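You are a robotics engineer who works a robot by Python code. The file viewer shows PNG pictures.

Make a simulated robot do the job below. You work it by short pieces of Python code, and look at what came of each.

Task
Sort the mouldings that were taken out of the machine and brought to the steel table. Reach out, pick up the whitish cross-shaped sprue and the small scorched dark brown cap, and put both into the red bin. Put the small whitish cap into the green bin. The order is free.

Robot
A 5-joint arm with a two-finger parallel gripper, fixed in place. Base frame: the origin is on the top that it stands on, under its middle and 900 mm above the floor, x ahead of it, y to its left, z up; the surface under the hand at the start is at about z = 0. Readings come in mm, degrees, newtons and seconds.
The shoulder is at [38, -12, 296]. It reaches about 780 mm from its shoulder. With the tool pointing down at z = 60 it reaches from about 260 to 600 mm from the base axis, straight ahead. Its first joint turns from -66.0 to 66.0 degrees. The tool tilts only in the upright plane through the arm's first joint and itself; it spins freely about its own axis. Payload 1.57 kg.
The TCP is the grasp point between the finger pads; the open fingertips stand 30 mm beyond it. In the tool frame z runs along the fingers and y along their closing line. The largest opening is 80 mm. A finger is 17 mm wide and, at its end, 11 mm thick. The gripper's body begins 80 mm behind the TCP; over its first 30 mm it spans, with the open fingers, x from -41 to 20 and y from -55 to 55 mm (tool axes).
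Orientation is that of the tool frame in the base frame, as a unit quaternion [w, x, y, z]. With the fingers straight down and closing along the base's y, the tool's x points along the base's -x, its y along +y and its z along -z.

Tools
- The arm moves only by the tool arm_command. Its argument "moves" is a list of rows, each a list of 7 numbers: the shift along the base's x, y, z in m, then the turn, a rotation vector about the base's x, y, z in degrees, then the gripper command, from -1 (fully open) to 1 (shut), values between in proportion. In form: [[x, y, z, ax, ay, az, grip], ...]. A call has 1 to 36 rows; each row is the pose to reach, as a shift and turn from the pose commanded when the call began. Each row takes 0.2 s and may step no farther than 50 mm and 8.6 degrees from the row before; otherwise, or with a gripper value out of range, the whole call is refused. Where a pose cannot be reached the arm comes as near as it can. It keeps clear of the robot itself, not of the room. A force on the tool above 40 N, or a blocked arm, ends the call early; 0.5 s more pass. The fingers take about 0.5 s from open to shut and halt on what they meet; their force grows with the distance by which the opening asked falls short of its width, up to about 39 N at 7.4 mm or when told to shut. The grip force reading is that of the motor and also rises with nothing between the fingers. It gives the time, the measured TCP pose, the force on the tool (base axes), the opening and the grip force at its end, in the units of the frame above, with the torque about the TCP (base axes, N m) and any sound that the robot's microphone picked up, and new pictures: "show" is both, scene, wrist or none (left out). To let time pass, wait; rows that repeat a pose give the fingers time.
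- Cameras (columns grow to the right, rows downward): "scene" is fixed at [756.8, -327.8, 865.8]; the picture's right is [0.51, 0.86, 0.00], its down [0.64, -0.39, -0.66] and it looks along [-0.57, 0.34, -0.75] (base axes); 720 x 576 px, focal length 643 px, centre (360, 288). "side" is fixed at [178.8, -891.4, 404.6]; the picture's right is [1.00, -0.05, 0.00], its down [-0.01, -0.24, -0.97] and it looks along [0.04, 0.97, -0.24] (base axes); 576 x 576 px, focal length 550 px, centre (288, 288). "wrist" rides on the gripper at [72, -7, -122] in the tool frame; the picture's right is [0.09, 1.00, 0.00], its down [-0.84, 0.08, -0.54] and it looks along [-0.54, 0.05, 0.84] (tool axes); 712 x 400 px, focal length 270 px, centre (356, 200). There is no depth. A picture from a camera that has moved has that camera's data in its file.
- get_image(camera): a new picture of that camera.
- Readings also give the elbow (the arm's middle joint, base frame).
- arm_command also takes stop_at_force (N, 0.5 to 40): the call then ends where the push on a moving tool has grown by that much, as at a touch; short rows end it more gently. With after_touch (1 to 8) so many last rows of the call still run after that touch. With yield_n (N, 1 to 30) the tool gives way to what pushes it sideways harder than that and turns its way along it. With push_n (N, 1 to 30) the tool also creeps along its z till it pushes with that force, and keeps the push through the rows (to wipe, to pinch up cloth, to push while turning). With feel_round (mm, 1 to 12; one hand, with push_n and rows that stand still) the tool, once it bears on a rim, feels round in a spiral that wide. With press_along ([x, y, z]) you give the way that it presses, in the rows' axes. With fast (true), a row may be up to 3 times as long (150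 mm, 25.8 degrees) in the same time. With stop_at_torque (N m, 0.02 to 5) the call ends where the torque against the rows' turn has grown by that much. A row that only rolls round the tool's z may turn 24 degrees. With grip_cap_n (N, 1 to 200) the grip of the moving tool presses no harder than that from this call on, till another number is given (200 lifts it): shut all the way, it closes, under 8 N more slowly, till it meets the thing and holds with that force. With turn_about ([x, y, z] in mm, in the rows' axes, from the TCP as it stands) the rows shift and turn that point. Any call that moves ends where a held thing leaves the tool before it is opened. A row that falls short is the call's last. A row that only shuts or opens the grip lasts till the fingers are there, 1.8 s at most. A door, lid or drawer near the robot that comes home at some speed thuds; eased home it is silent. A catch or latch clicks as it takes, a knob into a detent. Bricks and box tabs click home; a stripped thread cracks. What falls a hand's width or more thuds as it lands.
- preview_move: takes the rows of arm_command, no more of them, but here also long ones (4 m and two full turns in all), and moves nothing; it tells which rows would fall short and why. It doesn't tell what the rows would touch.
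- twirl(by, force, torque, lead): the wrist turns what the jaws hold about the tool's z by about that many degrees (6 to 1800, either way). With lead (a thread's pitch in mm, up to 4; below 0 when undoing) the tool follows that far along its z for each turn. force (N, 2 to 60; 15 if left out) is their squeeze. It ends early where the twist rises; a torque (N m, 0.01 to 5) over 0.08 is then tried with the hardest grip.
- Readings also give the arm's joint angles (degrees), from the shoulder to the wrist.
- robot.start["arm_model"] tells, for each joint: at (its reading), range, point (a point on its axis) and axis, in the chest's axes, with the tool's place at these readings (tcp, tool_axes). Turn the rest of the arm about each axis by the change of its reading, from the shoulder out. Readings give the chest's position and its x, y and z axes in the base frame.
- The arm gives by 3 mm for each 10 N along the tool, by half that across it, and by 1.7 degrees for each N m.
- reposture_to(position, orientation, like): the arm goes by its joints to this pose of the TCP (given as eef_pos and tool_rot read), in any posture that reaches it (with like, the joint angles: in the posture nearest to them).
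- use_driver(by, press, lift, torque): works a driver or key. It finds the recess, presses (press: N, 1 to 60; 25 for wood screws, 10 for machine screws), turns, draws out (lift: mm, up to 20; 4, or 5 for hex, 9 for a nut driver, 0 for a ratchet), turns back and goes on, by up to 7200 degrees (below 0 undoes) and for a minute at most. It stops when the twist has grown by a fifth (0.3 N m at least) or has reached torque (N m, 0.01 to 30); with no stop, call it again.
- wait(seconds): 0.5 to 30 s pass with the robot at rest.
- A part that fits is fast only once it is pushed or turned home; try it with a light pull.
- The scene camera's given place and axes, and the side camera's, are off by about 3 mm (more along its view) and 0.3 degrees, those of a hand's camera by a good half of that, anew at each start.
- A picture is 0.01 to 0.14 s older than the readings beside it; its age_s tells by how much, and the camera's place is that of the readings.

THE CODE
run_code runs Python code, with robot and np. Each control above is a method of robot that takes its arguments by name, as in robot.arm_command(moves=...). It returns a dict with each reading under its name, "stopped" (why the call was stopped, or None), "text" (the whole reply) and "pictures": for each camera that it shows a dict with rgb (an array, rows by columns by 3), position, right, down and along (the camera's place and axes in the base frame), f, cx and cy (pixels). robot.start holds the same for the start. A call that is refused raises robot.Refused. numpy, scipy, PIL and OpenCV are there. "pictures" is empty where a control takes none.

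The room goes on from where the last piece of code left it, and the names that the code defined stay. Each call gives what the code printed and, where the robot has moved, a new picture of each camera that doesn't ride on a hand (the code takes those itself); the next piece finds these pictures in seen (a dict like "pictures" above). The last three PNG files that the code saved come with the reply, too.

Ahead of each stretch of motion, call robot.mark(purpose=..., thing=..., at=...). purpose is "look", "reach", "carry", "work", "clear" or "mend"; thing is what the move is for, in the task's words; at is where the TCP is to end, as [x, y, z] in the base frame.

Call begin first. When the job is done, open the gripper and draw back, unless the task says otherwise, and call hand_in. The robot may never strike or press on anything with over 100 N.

Request:
begin()

```text
The code runs in /workdir/runs/start0.
clock: 0.0
eef_pos: [385.2, -118.2, 404.9]
tool_rot: [0.0, 0.0, 1.0, 0.0]
contact_force: [0.3, 0.6, -0.7]
wrist_torque: [-0.06, 0.03, 0.0]
finger_gap: 80.1
gripper_force: 0.1
joint angles: [17.1, 10.2, 0.0, 70.1, 0.0, 99.6, -17.1]
elbow: [103.8, -31.7, 545.8]
chest position: [0.2, 0.2, 296.8]
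chest axes: [[1.0, 0.0, 0.0], [0.0, 1.0, 0.0], [0.0, 0.0, 1.0]]
at 0 s; pictures: scene, side
```

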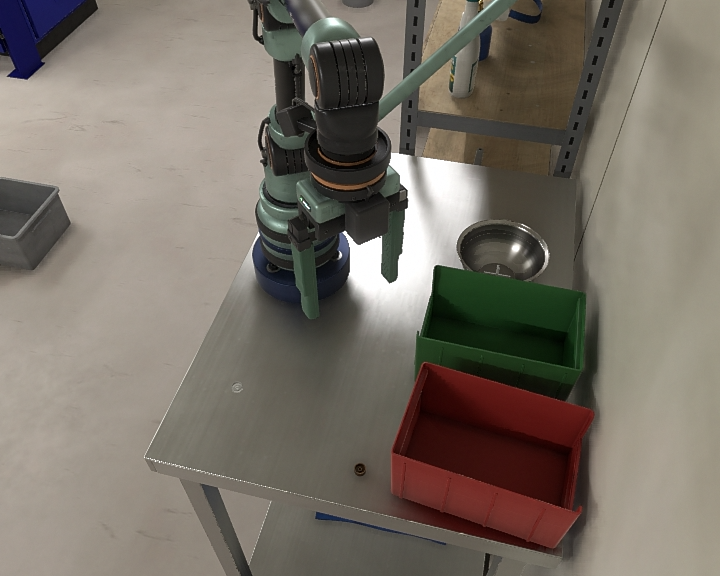

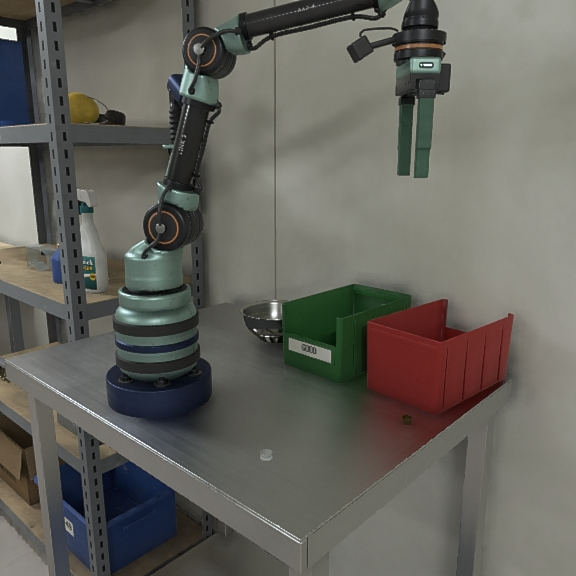

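```python
from PIL import Image
import json
print({k:(v if k!='pictures' else list(v.keys())) for k,v in robot.start.items()})
P=robot.start['pictures']
def crop(pic,box,s,name):
    im=Image.fromarray(pic['rgb']).crop(box); im=im.resize((im.width*s,im.height*s),Image.BICUBIC); im.save(name)
crop(P['scene'],(440,200,580,300),7,'a.png')
crop(P['side'],(220,270,440,480),5,'b.png')
w=robot.get_image(camera='wrist')
print(w.keys())
W0=w['pictures']['wrist']
print({k:v for k,v in W0.items() if k!='rgb'})
crop(W0,(0,0,712,400),2,'c.png')
```

```text
{'stopped': None, 'text': 'clock: 0.0\neef_pos: [385.2, -118.2, 404.9]\ntool_rot: [0.0, 0.0, 1.0, 0.0]\ncontact_force: [0.3, 0.6, -0.7]\nwrist_torque: [-0.06, 0.03, 0.0]\nfinger_gap: 80.1\ngripper_force: 0.1\njoint angles: [17.1, 10.2, 0.0, 70.1, 0.0, 99.6, -17.1]\nelbow: [103.8, -31.7, 545.8]\nchest position: [0.2, 0.2, 296.8]\nchest axes: [[1.0, 0.0, 0.0], [0.0, 1.0, 0.0], [0.0, 0.0, 1.0]]', 'clock': 0.0, 'eef_pos': [385.2, -118.2, 404.9], 'tool_rot': [0.0, 0.0, 1.0, 0.0], 'contact_force': [0.3, 0.6, -0.7], 'wrist_torque': [-0.06, 0.03, 0.0], 'finger_gap': 80.1, 'gripper_force': 0.1, 'joint angles': [17.1, 10.2, 0.0, 70.1, 0.0, 99.6, -17.1], 'elbow': [103.8, -31.7, 545.8], 'chest position': [0.2, 0.2, 296.8], 'chest axes': [[1.0, 0.0, 0.0], [0.0, 1.0, 0.0], [0.0, 0.0, 1.0]], 'pictures': ['scene', 'wrist', 'side'], 'arm_model': {'at': [17.05, 10.22, 0.0, 70.14, 0.0, 99.64, -17.05], 'range': [[-64.0, 64.0], [-84.0, 118.0], [0.0, 0.0], [2.0, 147.0], [0.0, 0.0], [-107.0, 124.0], [-172.0, 172.0]], 'point': [[0.0, 0.0, -106.0], [38.2, -11.7, 0.0], [51.3, -15.7, 76.1], [104.4, -32.0, 249.3], [191.8, -58.8, 289.0], [385.6, -118.3, 323.4], [385.6, -118.3, 263.4]], 'axis': [[0.0, 0.0, -1.0], [0.2932, 0.956, 0.0], [0.0, 0.0, 0.0], [0.2932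, 0.956, 0.0], [0.0, 0.0, 0.0], [0.2932, 0.956, 0.0], [0.0, 0.0, -1.0]], 'slides': [False, False, False, False, False, False, False], 'tcp': [385.6, -118.3, 108.4], 'tool_axes': [[-1.0, 0.0, 0.0], [0.0, 1.0, 0.0], [0.0, 0.0, -1.0]]}}
dict_keys(['stopped', 'text', 'taken', 'pictures'])
{'position': array([ 313.8, -124.3,  526.2]), 'right': array([-0.0917,  0.9957,  0.    ]), 'down': array([0.8363, 0.077 , 0.5428]), 'along': array([ 0.5405,  0.0498, -0.8399]), 'f': 269.7, 'cx': 356.0, 'cy': 200.0, 'age_s': 0.124}
at 0 s; pictures: a.png, b.png, c.png
```

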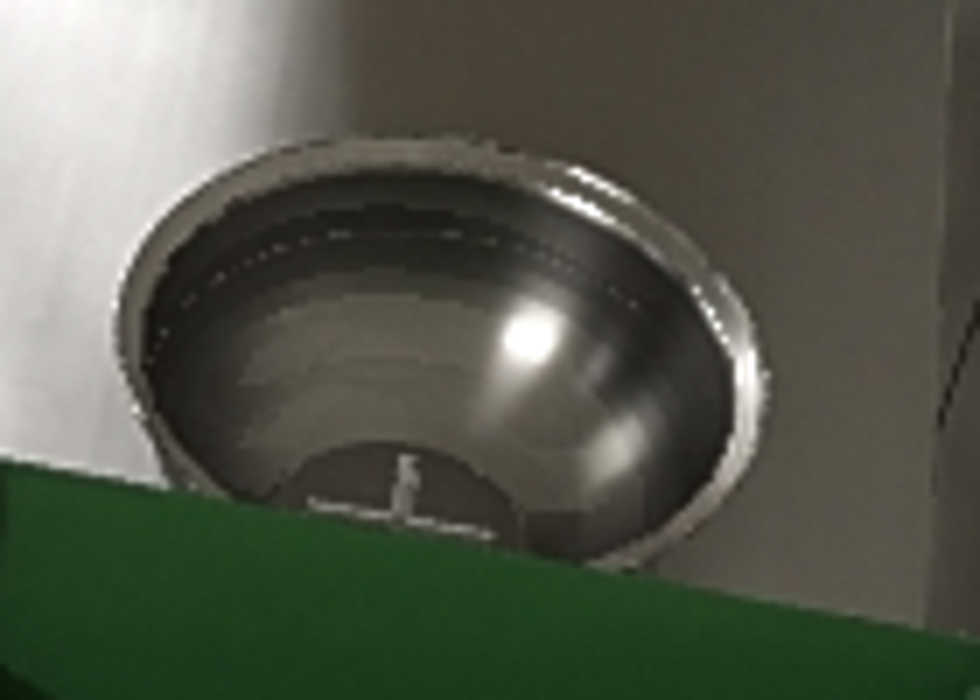

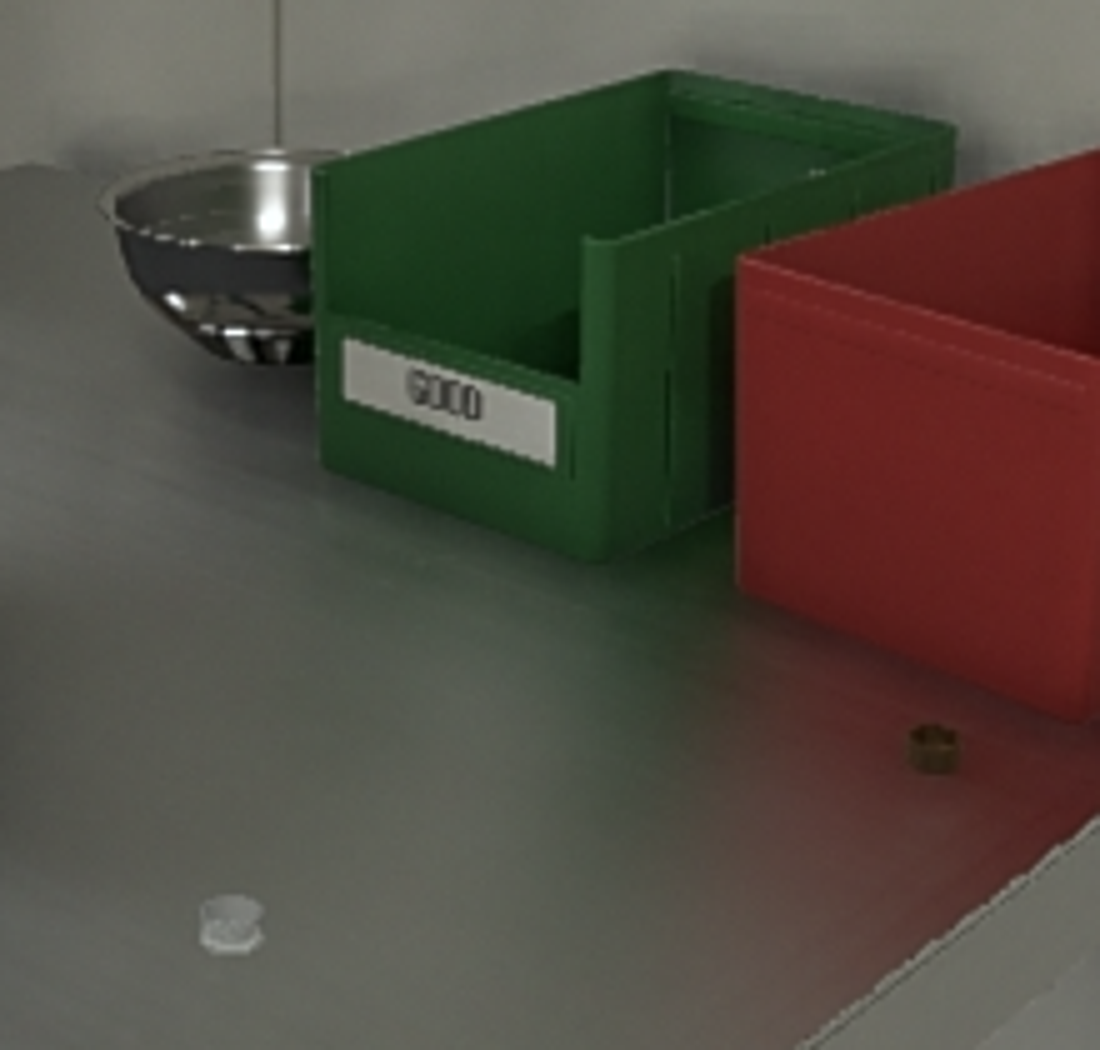

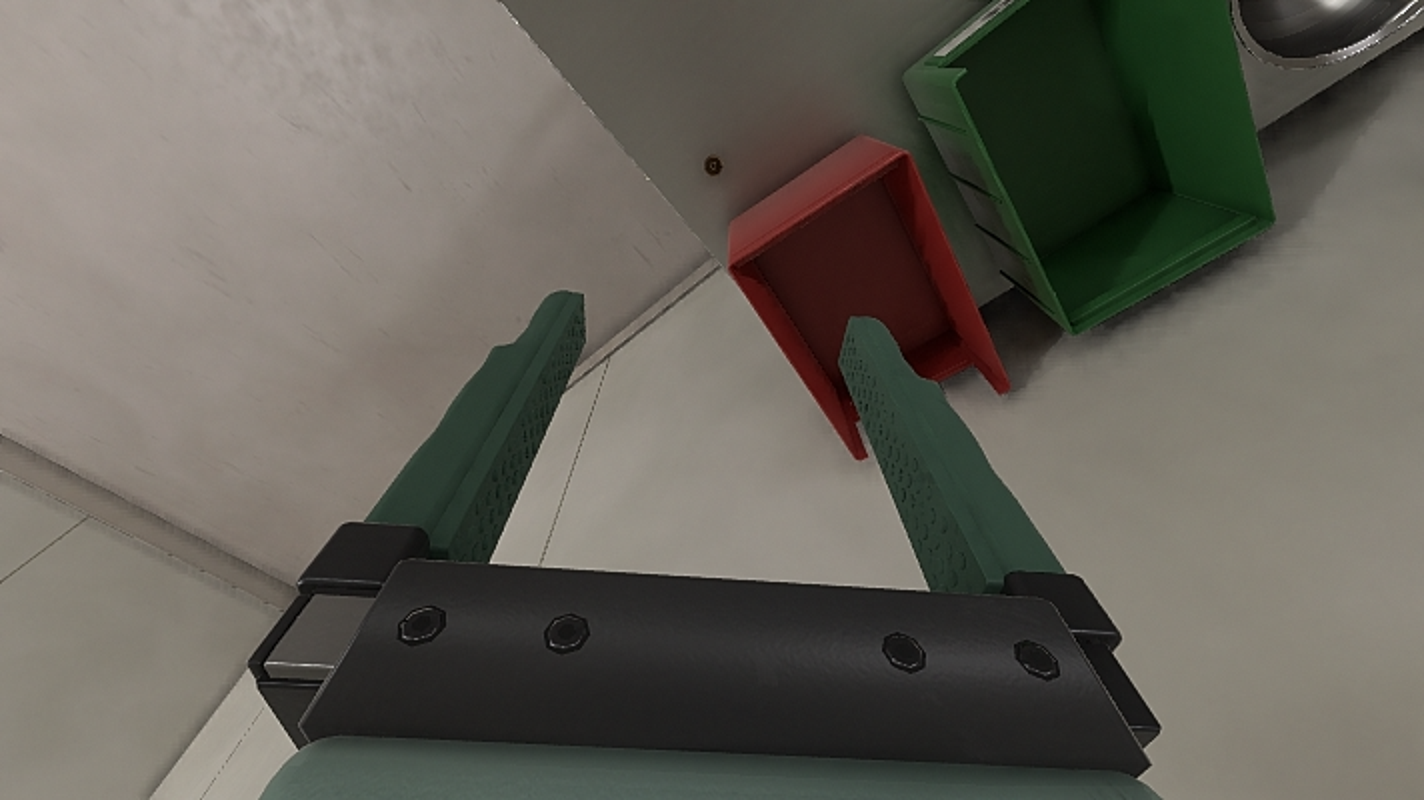

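```python
for k in P: print(k,{a:b for a,b in P[k].items() if a!='rgb'})
def ray(p,u,v):
    d=np.array(p['along'])+np.array(p['right'])*(u-p['cx'])/p['f']+np.array(p['down'])*(v-p['cy'])/p['f']
    return np.array(p['position'],float),d/np.linalg.norm(d)
def onz(p,u,v,z=0):
    o,d=ray(p,u,v); return o+d*(z-o[2])/d[2]
def proj(p,X):
    q=np.array(X,float)-np.array(p['position']); zz=q@np.array(p['along'])
    return np.array([p['cx']+p['f']*(q@np.array(p['right']))/zz,p['cy']+p['f']*(q@np.array(p['down']))/zz])
def tri(*obs):
    A=np.zeros((3,3));b=np.zeros(3)
    for p,u,v in obs:
        o,d=ray(p,u,v);M=np.eye(3)-np.outer(d,d);A+=M;b+=M@o
    X=np.linalg.solve(A,b)
    return X.round(1),[ (proj(p,X)-[u,v]).round(1).tolist() for p,u,v in obs]
def multi(items,name,s=12):
    ims=[]
    for p,(u,v),r in items:
        im=Image.fromarray(p['rgb']).crop((u-r,v-r,u+r,v+r)).resize((480,480),Image.BICUBIC); ims.append(im)
    n=len(ims); out=Image.new('RGB',(480*min(n,3),480*((n+2)//3)))
    for i,im in enumerate(ims): out.paste(im,(480*(i%3),480*(i//3)))
    out.save(name)
S=P['scene'];D=P['side']
multi([(S,(237,388),15),(D,(266,455),15),(S,(360,469),15),(D,(407,420),15),(W0,(356,83),15),(S,(498,270),20)],'a.png')
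print('white',tri((S,237.5,388),(D,266.3,455)))
print('brown',tri((S,360,469.5),(D,406.8,419.8),(W0,356.5,83)))
crop(S,(370,200,620,570),4,'b.png')
crop(D,(230,260,530,430),5,'c.png')
```

```text
scene {'position': array([ 756.8, -327.8,  865.8]), 'right': array([0.5146, 0.8574, 0.    ]), 'down': array([ 0.6442, -0.3867, -0.6599]), 'along': array([-0.5658,  0.3396, -0.7514]), 'f': 642.6, 'cx': 360.0, 'cy': 288.0, 'age_s': 0.097}
wrist {'position': array([ 313.8, -124.3,  526.2]), 'right': array([-0.0917,  0.9957,  0.    ]), 'down': array([0.8363, 0.077 , 0.5428]), 'along': array([ 0.5405,  0.0498, -0.8399]), 'f': 269.7, 'cx': 356.0, 'cy': 200.0, 'age_s': 0.124}
side {'position': array([ 178.8, -891.4,  404.6]), 'right': array([ 0.999 , -0.0457,  0.    ]), 'down': array([-0.0108, -0.237 , -0.9715]), 'along': array([ 0.0444,  0.9704, -0.2372]), 'f': 550.1, 'cx': 288.0, 'cy': 288.0, 'age_s': 0.088}
white (array([ 182.1, -209.1,   -0.6]), [[-0.1, -1.6], [1.5, 1.2]])
brown (array([ 401. , -114.9,   -0. ]), [[-0.4, -0.8], [0.6, 0.5], [0.2, 0.2]])
at 0 s; pictures: a.png, b.png, c.png
```

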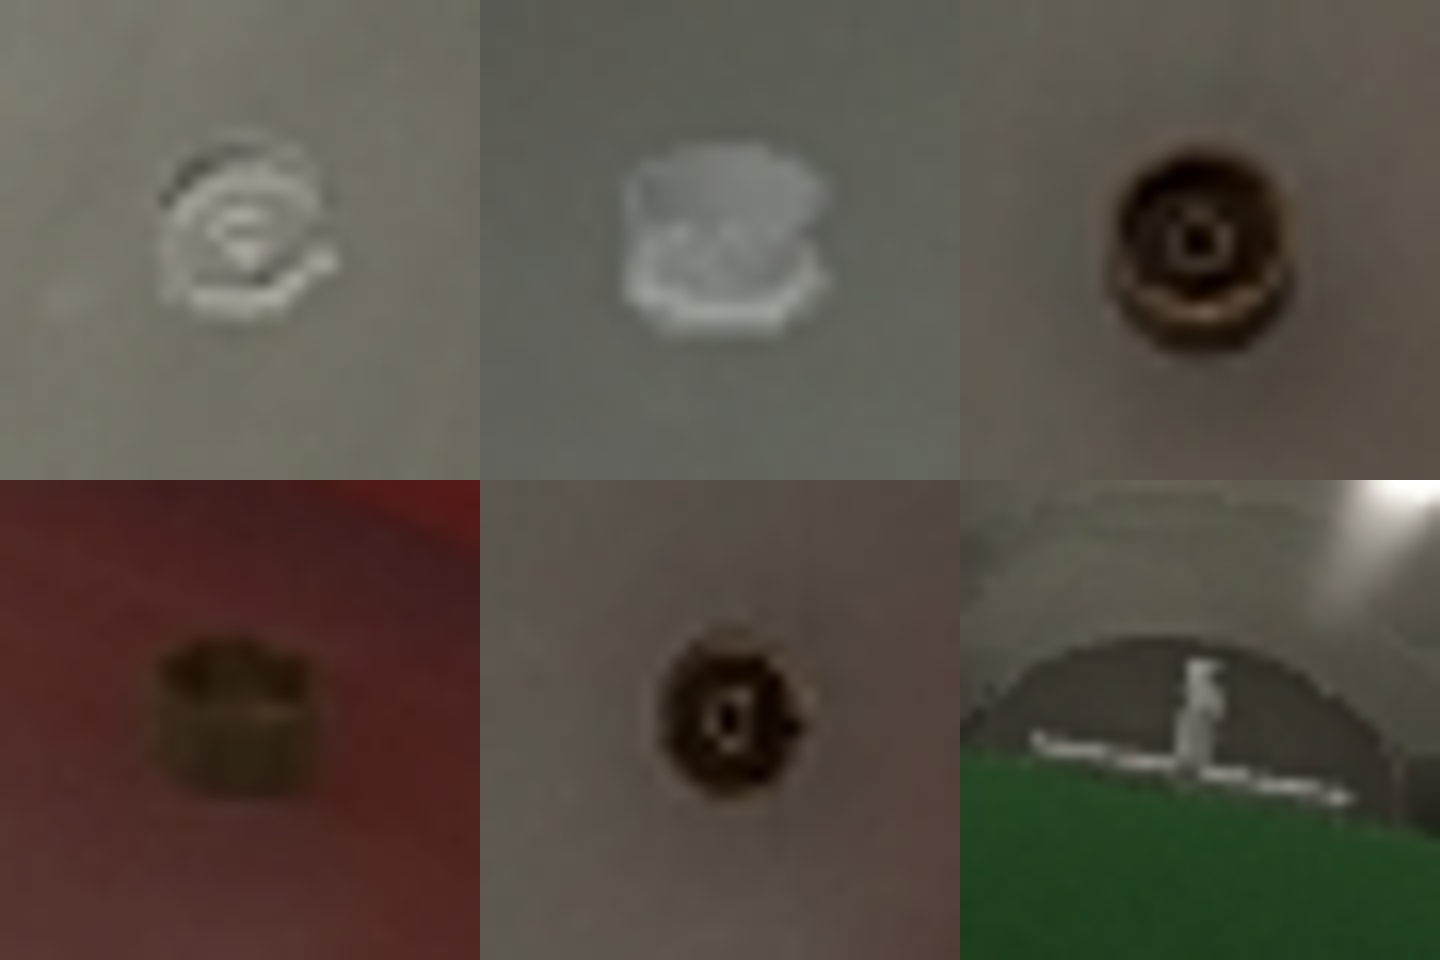

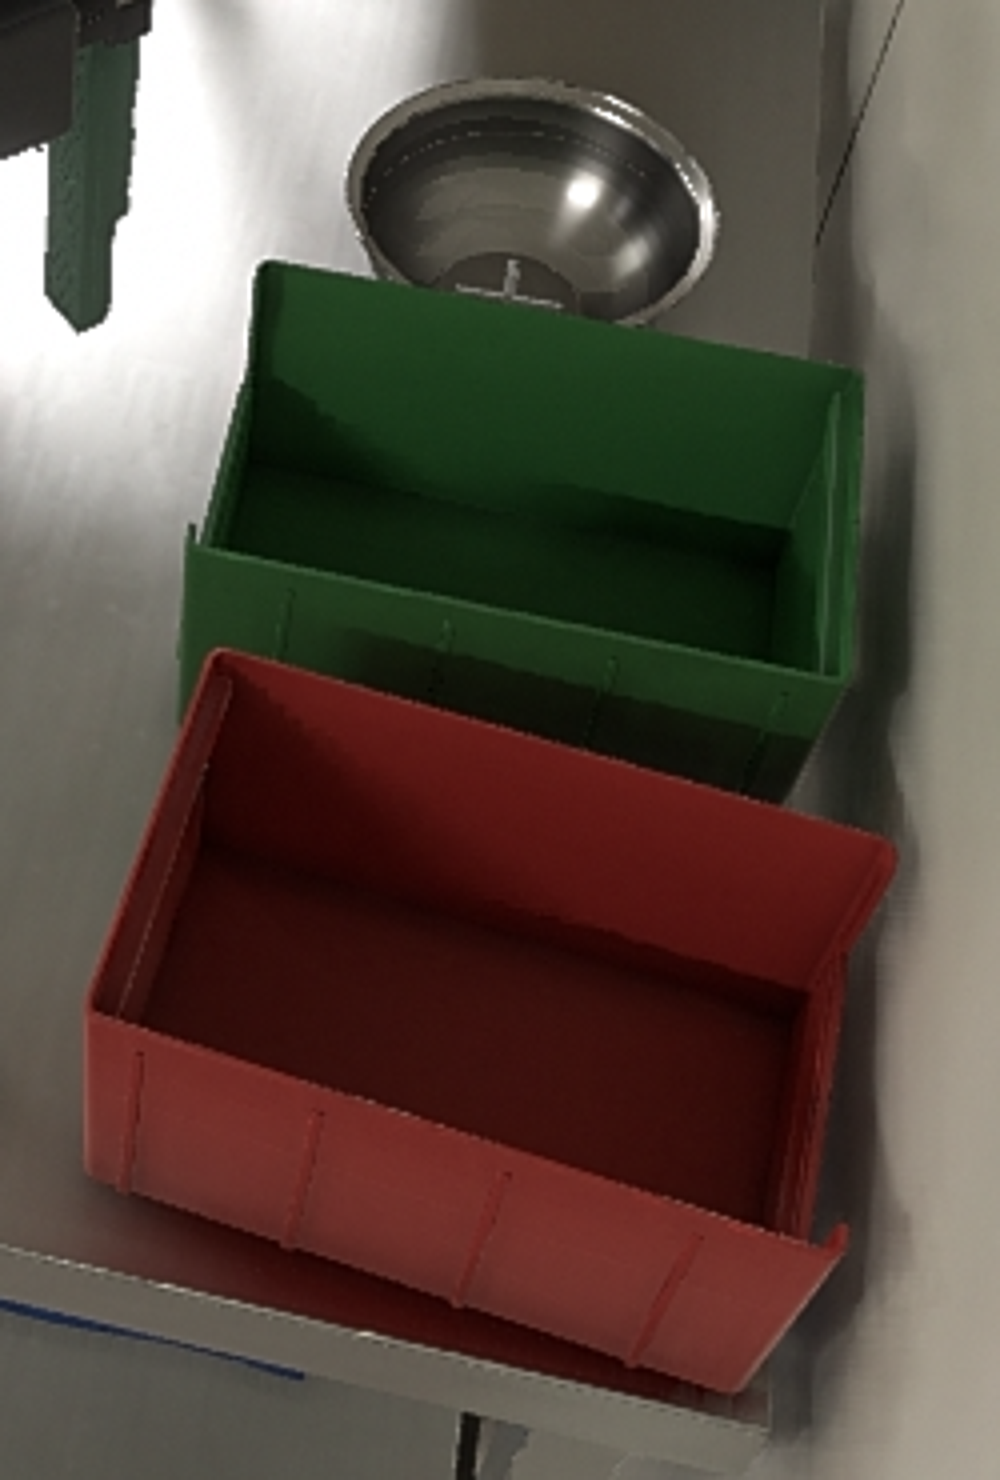

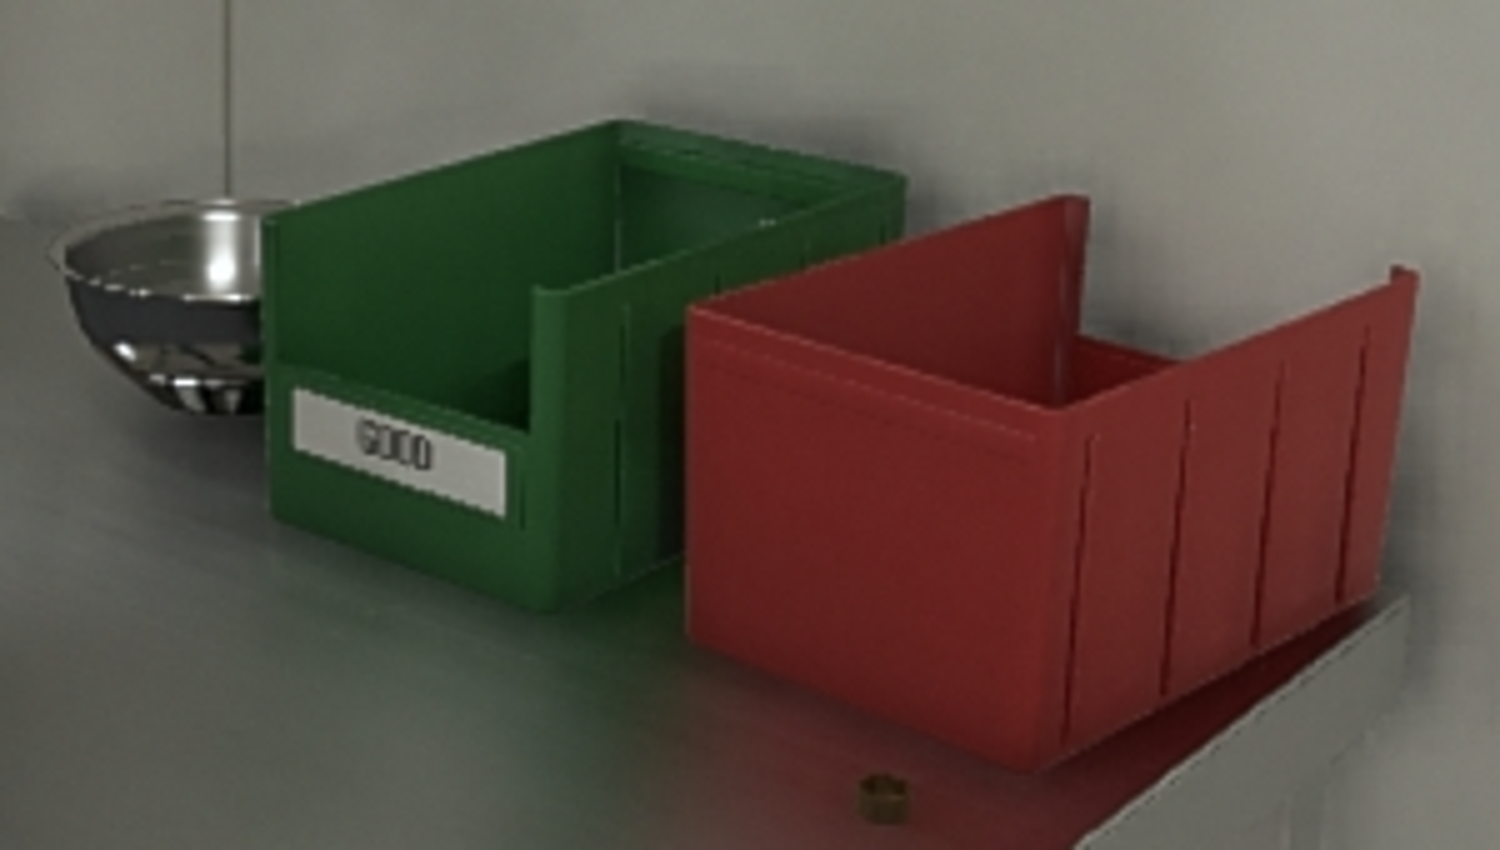

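```python
s=lambda x,y:(S,370+x/4,200+y/4)
d=lambda x,y:(D,230+x/5,260+y/5)
w=lambda x,y:(W0,x/2,y/2)
print('red A',tri(s(215,652),d(692,305),w(908,152)))
print('red B',tri(s(88,1010),d(1055,412),w(728,268)))
print('red C',tri(s(843,1252),d(1417,275),w(864,461)))
print('red D',tri(s(893,840),d(1075,197),w(1010,392)))
print('red Bfoot',tri(s(88,1175),d(1035,772),w(730,222)))
print('red Afoot',tri(d(690,638),w(862,135)))
print('red Cfoot',tri(s(740,1392),d(1378,592)))
print('grn A',tri(s(262,263),d(266,215)))
print('grn B',tri(s(190,545),d(548,295),w(955,78)))
print('grn C',tri(s(850,682),d(905,177),w(1074,334)))
print('grn D',tri(s(862,372),d(620,121),w(1276,222)))
print('grn Bfoot',tri(d(545,612),w(903,76)))
print('table corner',tri((S,146,458),(D,304,541)))
print('table corner2',tri(s(770,1432),d(1408,598)))
for uv in [(146,458),(562,557),(576,179),(400,154)]: print(onz(S,*uv).round(0))
# bowl rim
from scipy.optimize import least_squares
a=lambda x,y:(S,440+x/7,200+y/7)
pts=[a(115,320),a(140,245),a(200,190),a(300,148),a(420,136),a(550,158),a(650,207),a(730,285),a(767,380),a(750,460),a(700,525),a(650,562),a(135,410),d(48,255),d(100,217),d(170,202),d(230,198),d(300,202),d(130,297),d(220,302),w(1232,20),w(1255,58),w(1300,69),w(1360,59),w(1420,27)]
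def res(x): return [np.linalg.norm(onz(p,u,v,x[2])[:2]-x[:2])-x[3] for p,u,v in pts]
def res2(x):
    t=np.linspace(0,2*np.pi,1500);C=np.c_[x[0]+x[3]*np.cos(t),x[1]+x[3]*np.sin(t),np.full_like(t,x[2])]
    out=[]
    for p,u,v in pts:
        q=C-p['position'];zz=q@p['along'];U=p['cx']+p['f']*(q@p['right'])/zz;V=p['cy']+p['f']*(q@p['down'])/zz
        out.append(np.hypot(U-u,V-v).min())
    return out
r=least_squares(res,[220,300,60,80]);print(r.x,np.round(r.fun,1))
r=least_squares(res2,r.x,diff_step=1e-3);print(r.x,np.round(r.fun,1))
for z in (0,5,10): print(z,[onz(S,*uv,z).round(1) for uv in [(497.5,274),(484,271.8),(510.8,276.5),(498,265)]])
```

```text
red A (array([360.2,  14.7, 121.6]), [[0.2, -1.3], [0.2, 0.6], [-0.7, 0.6]])
red B (array([452.4, -98.6, 121.4]), [[-0.4, -0.6], [0.7, 0.3], [0.3, -0.0]])
red C (array([632.9,  52.2, 118.7]), [[0.6, -0.1], [-0.4, -0.0], [-0.5, 0.0]])
red D (array([541. , 160.9, 121.8]), [[0.3, 1.6], [-0.7, -0.7], [-0.1, -0.3]])
red Bfoot (array([453.2, -94.1,  -3.4]), [[-0.6, -1.3], [-0.9, 1.0], [-0.1, 1.9]])
red Afoot (array([363.4,  13.4,  -1.3]), [[0.1, 0.0], [0.0, -0.1]])
red Cfoot (array([629.9,  50.7,  -4.5]), [[-0.0, 0.4], [-0.2, -0.1]])
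grn A (array([217.4, 135.6, 122.9]), [[-0.1, -0.7], [0.5, 0.4]])
grn B (array([314.2,  34.4, 119.1]), [[-0.6, -1.7], [1.0, 1.0], [0.2, 0.5]])
grn C (array([483.6, 195.5, 119.4]), [[-0.9, -0.3], [0.4, 0.5], [0.8, 0.5]])
grn D (array([381.5, 300.8, 119.9]), [[-0.2, -0.2], [0.0, 0.1], [-0.1, 0.3]])
grn Bfoot (array([315.4,  36.8,  -0.6]), [[0.6, 0.1], [0.3, -0.7]])
table corner (array([ 220.8, -373. ,   -8.4]), [[0.1, -0.6], [0.7, 0.6]])
table corner2 (array([643.5,  52.6,  -8.4]), [[-0.1, -0.3], [0.3, 0.1]])
[ 227. -373.   -0.]
[644.  49.   0.]
[ 77. 611.   0.]
[-186.  340.    0.]
[207.39495035 293.63686175  65.92902191  81.43794709] [-0.2 -0.7 -2.3 -3.1 -2.8 -1.6 -1.5 -1.8 -1.6 -2.2 -1.6 -0.1 -0.   1.3
 -0.7  2.3  3.6  1.9  5.8  2.4 -1.5 -1.9 -3.   1.8  7.4]
[206.94350825 294.69539356  65.69084984  80.75206432] [0.6 0.2 0.8 1.1 1.  0.6 0.7 0.9 0.8 1.  0.5 0.5 0.8 0.7 0.1 0.3 0.4 0.3
 1.1 0.5 0.  0.5 1.6 1.5 4.4]
0 [array([205. , 296.6,   0. ]), array([188. , 278.8,   0. ]), array([222.3, 313.4,   0. ]), array([187.7, 311.7,   0. ])]
5 [array([208.2, 292.9,   5. ]), array([191.3, 275.3,   5. ]), array([225.4, 309.7,   5. ]), array([191., 308.,   5.])]
10 [array([211.4, 289.3,  10. ]), array([194.5, 271.8,  10. ]), array([228.5, 306. ,  10. ]), array([194.3, 304.3,  10. ])]
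at 0 s; pictures: none, as the robot has not moved
```

```python
from scipy.spatial.transform import Rotation as R
from scipy.interpolate import CubicSpline
cur={'p':np.array([385.2,-118.2,404.9]),'yaw':0.0,'g':-1.0}
G=lambda gap:1-gap/40
def rounded(pts,rad):
    pts=[np.array(p,float) for p in pts]; out=[pts[0]]
    rads=rad if hasattr(rad,'__len__') else [rad]*len(pts)
    for i in range(1,len(pts)-1):
        a,b,c=pts[i-1:i+2]; la=np.linalg.norm(a-b); lc=np.linalg.norm(c-b)
        ra=min(rads[i-1],la*(1 if i==1 else .5)); rc=min(rads[i-1],lc*(1 if i==len(pts)-2 else .5))
        A=b+(a-b)/la*ra; C=b+(c-b)/lc*rc
        for t in np.linspace(0,1,30): out.append((1-t)**2*A+2*t*(1-t)*b+t*t*C)
    out.append(pts[-1]); return np.array(out)
def plan(way,yaw=None,g=None,step=40,rad=50,gspan=(0,1),yspan=(0,1),ramp=2.5):
    path=rounded([cur['p']]+list(way),rad)
    sl=np.r_[0,np.cumsum(np.linalg.norm(np.diff(path,axis=0),axis=1))]; L=sl[-1]
    yaw=cur['yaw'] if yaw is None else yaw; g=cur['g'] if g is None else g
    for n in range(2,37):
        t=np.linspace(0,n,n*50+1); v=np.minimum(1,np.minimum(t,n-t)/ramp); c=np.cumsum(v); c/=c[-1]
        f=c[50::50]
        pos=np.c_[[np.interp(f*L,sl,path[:,k]) for k in range(3)]].T
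        fy=np.clip((f-yspan[0])/(yspan[1]-yspan[0]),0,1); fg=np.clip((f-gspan[0])/(gspan[1]-gspan[0]),0,1)
        ya=fy*(yaw-cur['yaw'])
        if np.diff(np.r_[0,f]).max()*L<=step and np.abs(np.diff(np.r_[0,ya])).max()<=8: break
    rows=[[*((p-cur['p'])/1000),0,0,y,cur['g']+(g-cur['g'])*k] for p,y,k in zip(pos,ya,fg)]
    return [[float(x) for x in r] for r in rows],dict(p=path[-1].copy(),yaw=yaw,g=g)
def go(way,show=None,kw={},**k):
    rows,new=plan(way,**k)
    args=dict(moves=rows,**kw)
    if show: args['show']=show
    r=robot.arm_command(**args)
    print(len(rows),'rows;',r['text'].split('elbow')[0].replace('\n',' | '),'STOP:',r['stopped'])
    if r['stopped'] is None: cur.update(new)
    else: cur.update(p=np.array(r['eef_pos'])); print(r['text'])
    return r
rows,new=plan([[399,-114,110]],yaw=39,g=G(40))
print(robot.preview_move(moves=rows)['text'])
robot.mark(purpose='reach',thing='small scorched dark brown cap',at=[401,-115,32])
r=go([[399,-114,110]],yaw=39,g=G(40),show='wrist')
W1=robot.get_image(camera='wrist')['pictures']['wrist']
crop(W1,(0,0,712,400),2,'a.png')
print(proj(W1,[401,-115,5]))
```

```text
every row is in reach
10 rows; clock: 2.4 | eef_pos: [399.6, -116.3, 109.5] | tool_rot: [-0.001, -0.334, 0.942, 0.0] | contact_force: [0.6, 0.0, -1.1] | wrist_torque: [0.03, -0.01, -0.04] | finger_gap: 40.8 | gripper_force: 0.1 | joint angles: [16.2, 27.2, 0.0, 105.9, 0.0, 47.0, -55.2] |  STOP: None
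[356.59846974 129.26947748]
at 2 s; pictures: scene, side, a.png
```

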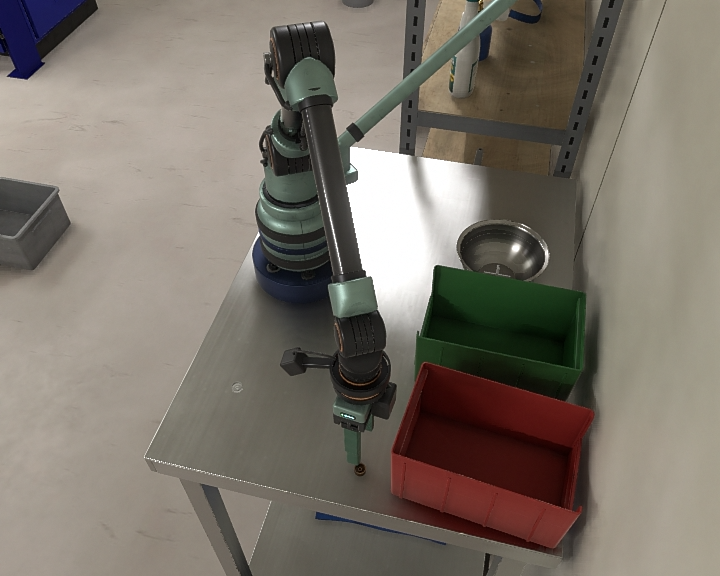

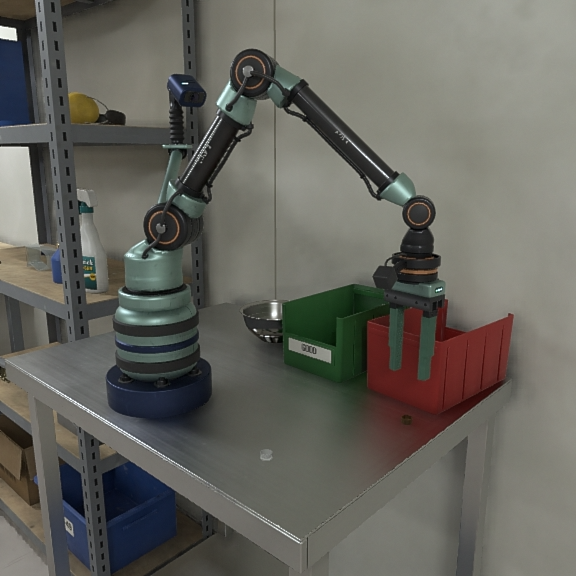

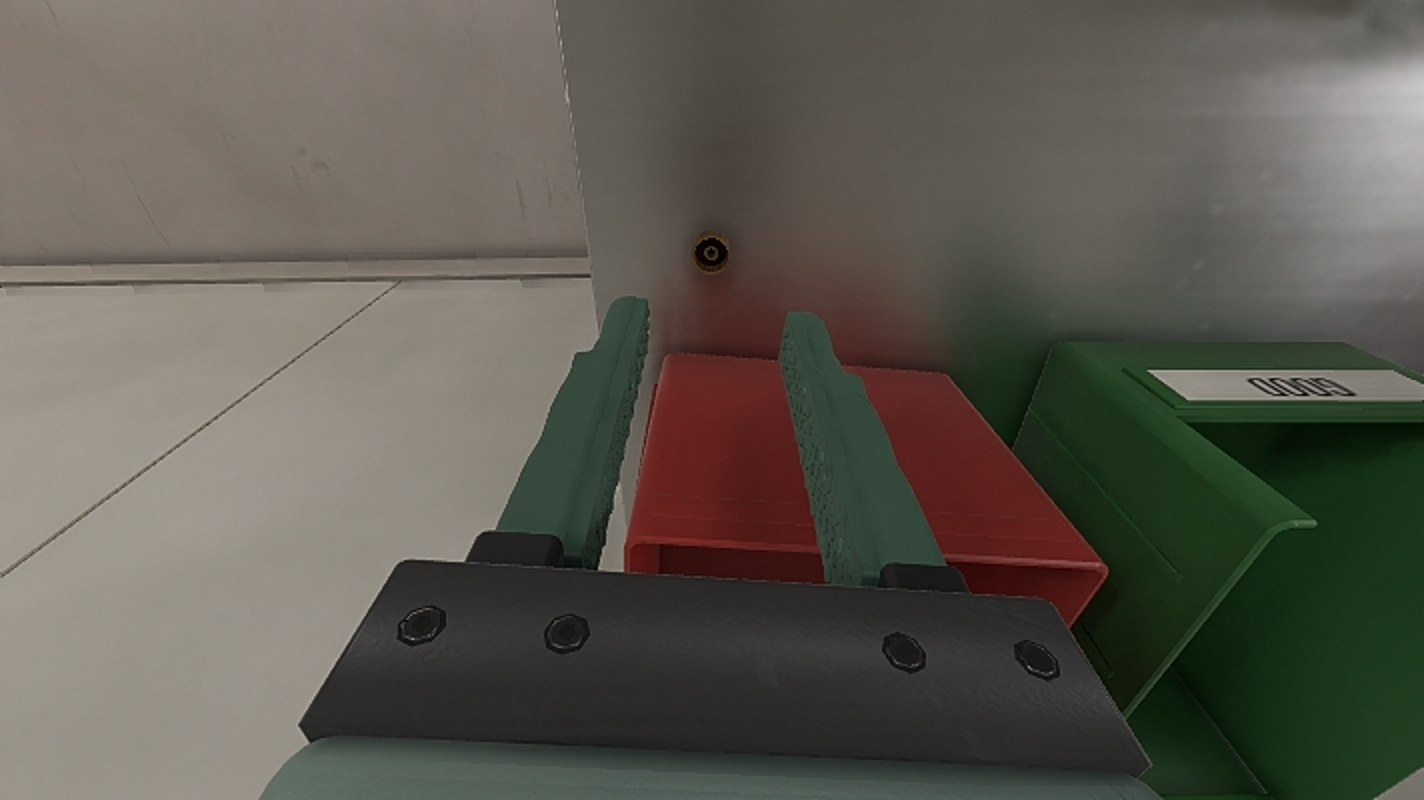

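```python
crop(W1,(290,100,430,200),9,'a.png')
print(onz(W1,355.7,126.5,5), onz(W1,355.7,126.5,0))
print(tri((S,360,469.5),(D,406.8,419.8),(W0,356.5,83),(W1,355.7,126.5)))
def toolR(r): q=r['tool_rot']; return R.from_quat([q[1],q[2],q[3],q[0]]).as_matrix()
Rt=toolR(r);T=np.array(r['eef_pos'])
for x in (8.5,-8.5):
  for y in (-20.4,20.4): print(x,y,proj(W1,T+Rt@[x,y,30]).round(1),proj(D,T+Rt@[x,y,30]).round(1))
n=np.array([np.cos(np.radians(39)),np.sin(np.radians(39)),0])
for uv,z in [((320,269),121),((400,273),121),((548,281),121),((335,176.5),0),((470,186.5),0)]:
    X=onz(W1,*uv,z); print(X.round(1),((X-T)@n).round(1))
crop(seen['side'],(360,240,470,440),6,'b.png')
```

```text
[ 399.79354634 -117.24782966    5.        ] [ 400.9261832  -116.14896528    0.        ]
(array([ 401. , -115.3,    0. ]), [[-0.6, -0.7], [0.7, 0.6], [0.0, 0.2], [0.6, 0.7]])
8.5 -20.4 [324.7 148.9] [417.2 378.5]
8.5 20.4 [391.5 154.6] [395.1 370.6]
-8.5 -20.4 [323.9 173.9] [423.9 375.6]
-8.5 20.4 [387.3 179. ] [401.9 367.9]
[449.5 -98.4 121. ] 50.0
[418.7 -61.8 121. ] 49.1
[360.    8.7 121. ] 47.9
[450.3 -96.3   0. ] 52.0
[364.9   7.6  -0. ] 51.0
at 2 s; pictures: a.png, b.png
```

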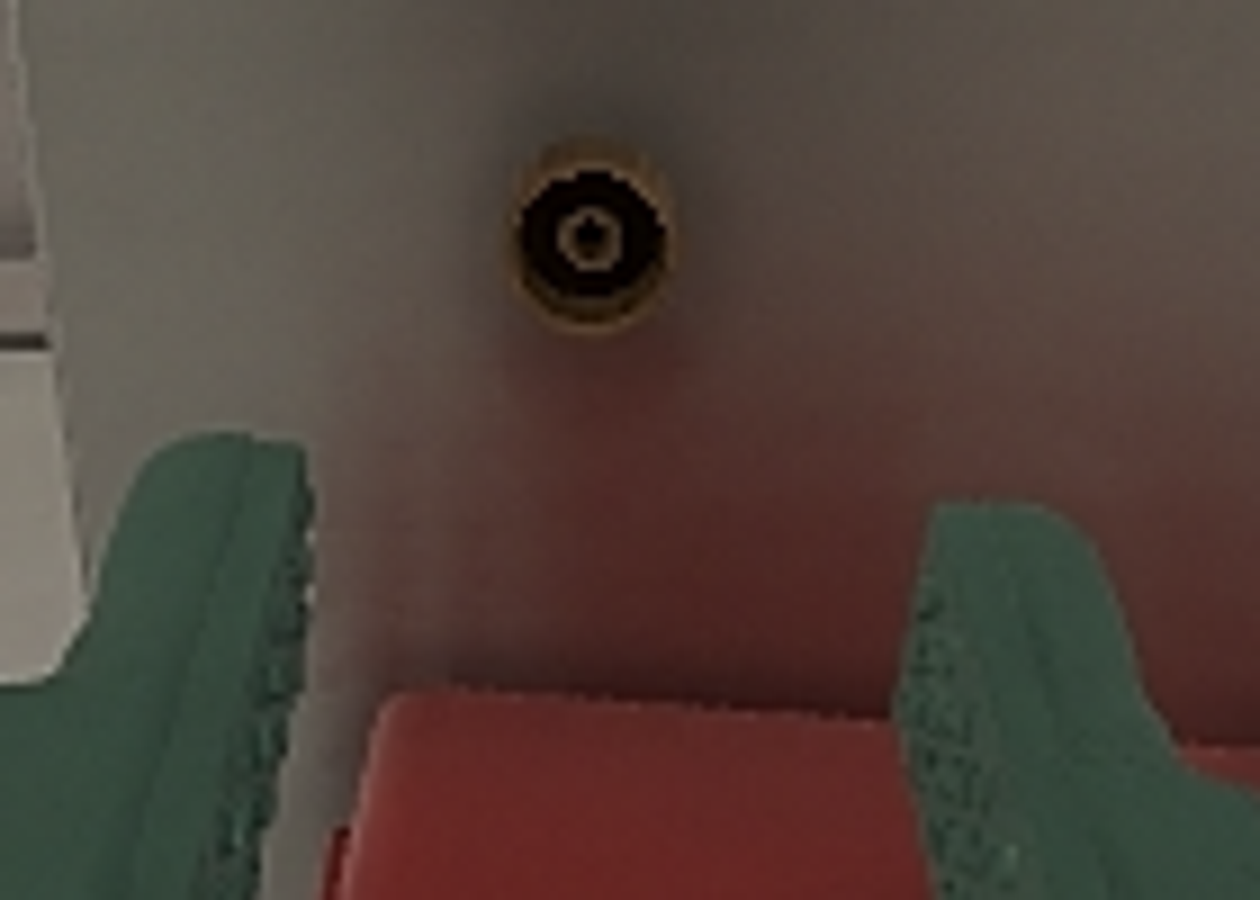

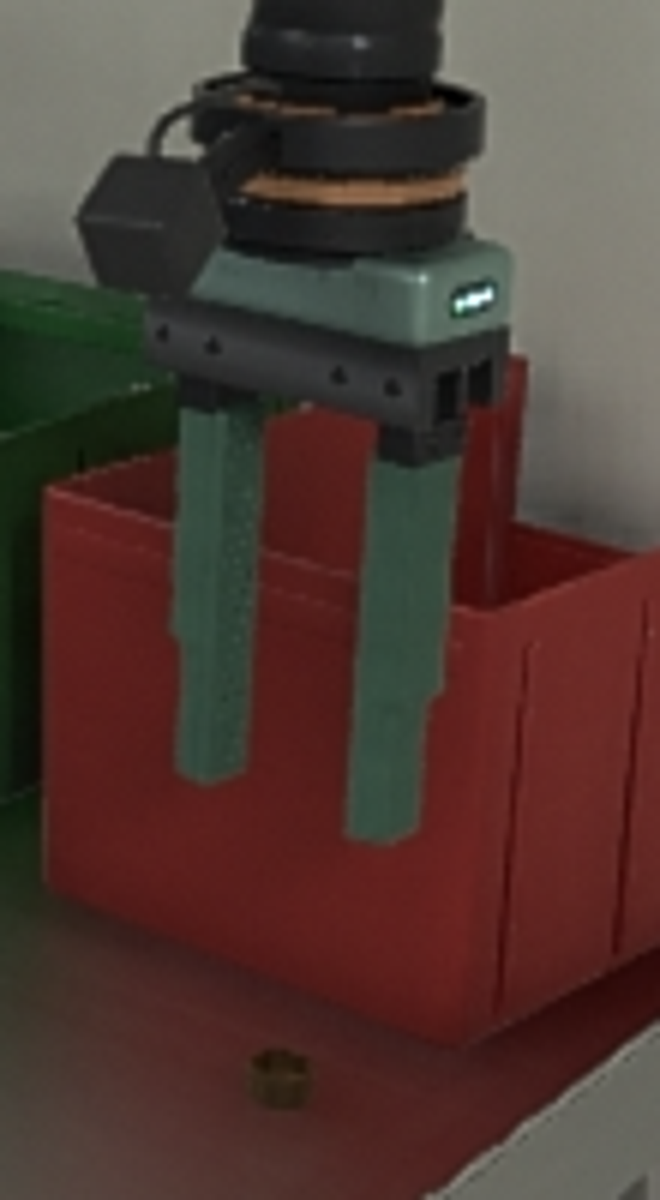

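```python
robot.mark(purpose='reach',thing='small scorched dark brown cap',at=[400,-116,32])
r=go([[399.6,-115,32.5]],step=30,ramp=2)
def grip(g,cap=None,n=1):
    kw={} if cap is None else dict(grip_cap_n=cap)
    r=robot.arm_command(moves=[[0,0,0,0,0,0,g]]*n,**kw); cur['g']=g
    print(r['text'].replace('\n',' | '),'STOP:',r['stopped']); return r
def wrist(): return robot.get_image(camera='wrist')['pictures']['wrist']
W2=wrist(); crop(W2,(290,110,430,210),8,'a.png')
if r['stopped'] is None and abs(r['contact_force'][2])<4:
    r=grip(1,cap=14)
    W3=wrist(); crop(W3,(290,110,430,210),8,'b.png')
    crop(robot.get_image(camera='side')['pictures']['side'],(370,380,450,440),10,'c.png')
```

```text
4 rows; clock: 3.6 | eef_pos: [400.8, -114.0, 33.6] | tool_rot: [0.0, -0.333, 0.943, 0.001] | contact_force: [-0.9, -0.1, 0.8] | wrist_torque: [-0.02, 0.0, 0.01] | finger_gap: 40.8 | gripper_force: 0.0 | joint angles: [15.8, 39.1, 0.0, 105.2, 0.0, 35.8, -54.7] |  STOP: None
clock: 5.9 | eef_pos: [400.8, -114.0, 33.4] | tool_rot: [0.0, -0.333, 0.943, 0.001] | contact_force: [0.2, -0.4, 0.1] | mean force: [-0.12, 0.0, 0.07] | wrist_torque: [0.01, 0.01, 0.02] | finger_gap: 15.8 | gripper_force: 11.0 | joint angles: [15.8, 39.1, 0.0, 105.2, 0.0, 35.7, -54.7] | elbow: [212.0, -58.8, 479.4] | joints allow a turn about the tool's z of: [220.0, -110.0] | chest position: [0.2, 0.2, 296.8] | chest axes: [[1.0, 0.0, 0.0], [0.0, 1.0, 0.0], [0.0, 0.0, 1.0]] STOP: None
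at 6 s; pictures: scene, side, a.png, b.png, c.png
```

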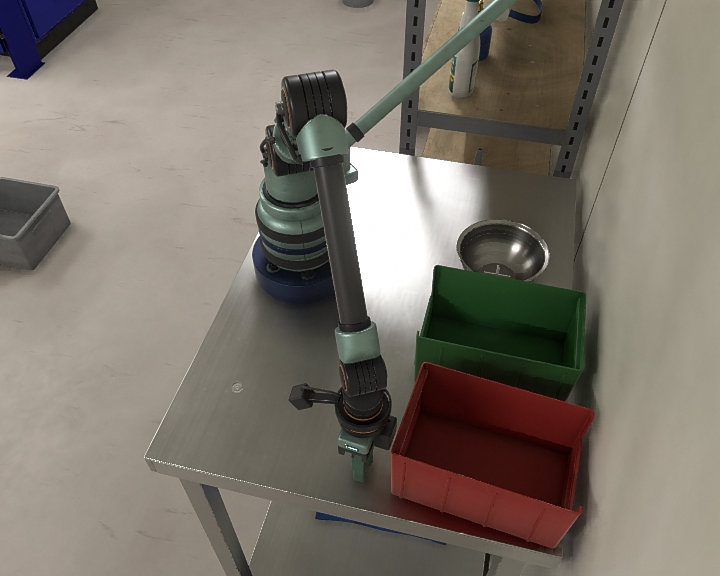

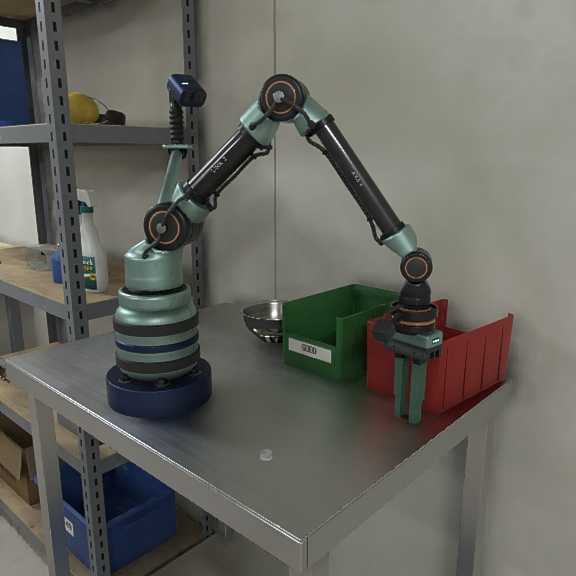

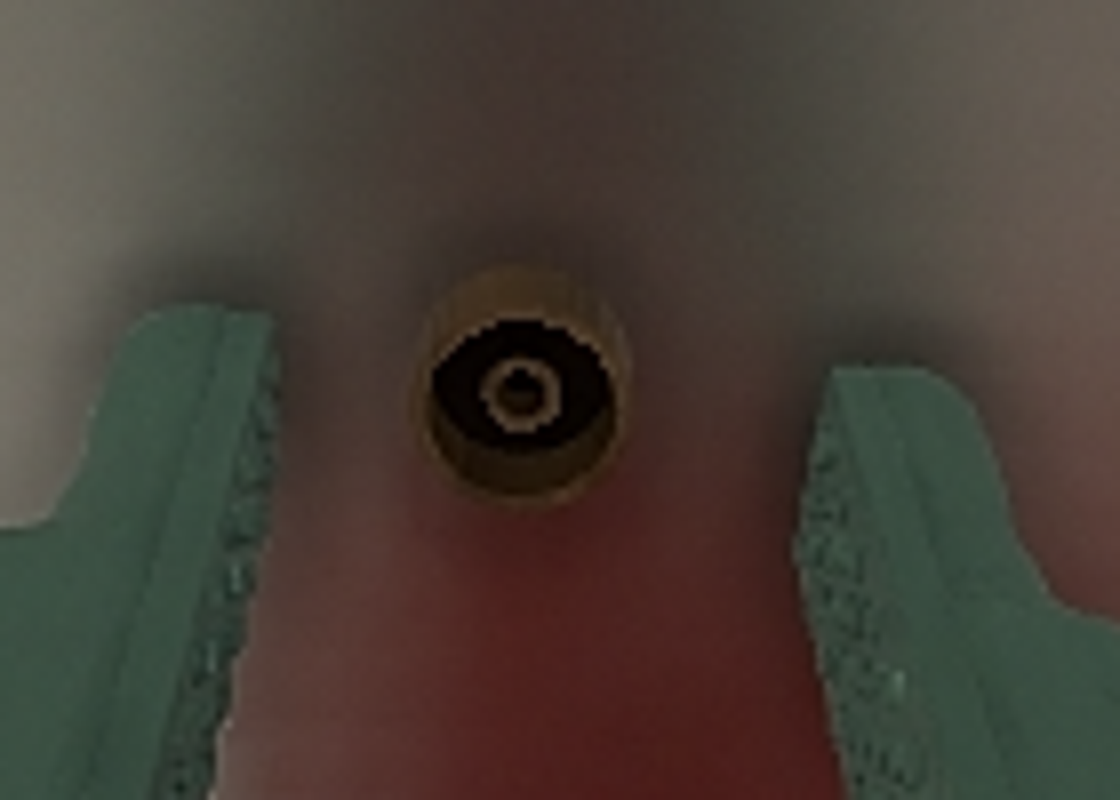

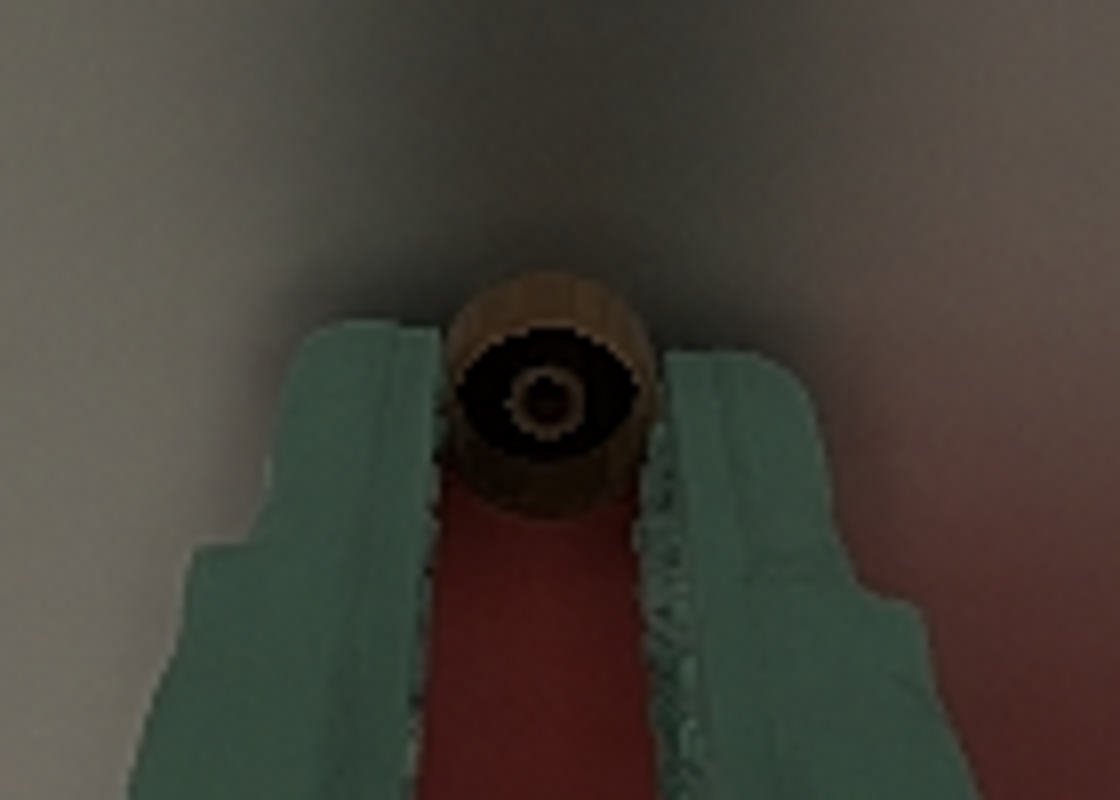

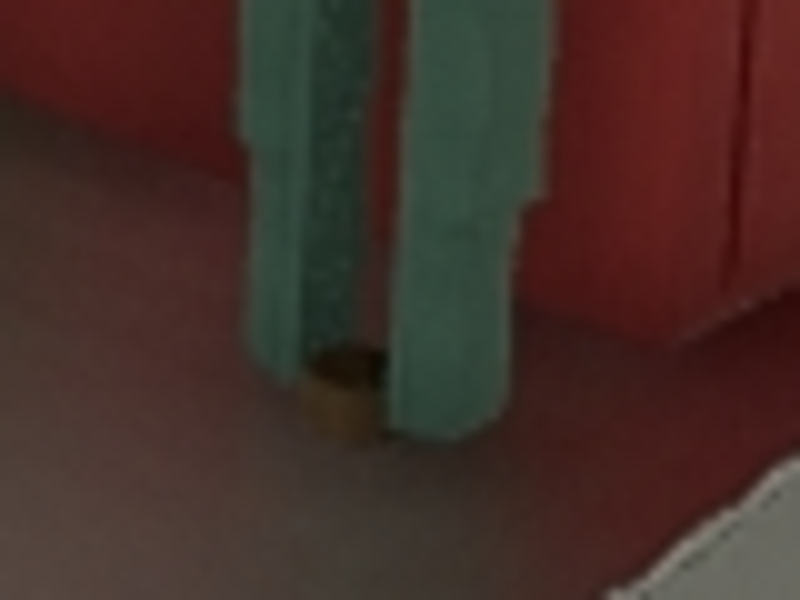

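```python
robot.mark(purpose='carry',thing='small scorched dark brown cap',at=[480,19,40])
r=go([[397,-117,205],[480,19,205],[480,19,40]],rad=55,step=40)
W4=wrist(); crop(W4,(0,0,712,400),2,'a.png')
```

```text
14 rows; clock: 9.3 | eef_pos: [480.8, 19.8, 41.3] | tool_rot: [0.0, -0.334, 0.943, 0.001] | contact_force: [-0.1, -0.1, -0.2] | wrist_torque: [0.03, 0.01, -0.01] | finger_gap: 15.4 | gripper_force: 11.8 | joint angles: [-2.4, 48.1, 0.0, 86.5, 0.0, 45.5, -36.5] |  STOP: None
at 9 s; pictures: scene, side, a.png
```

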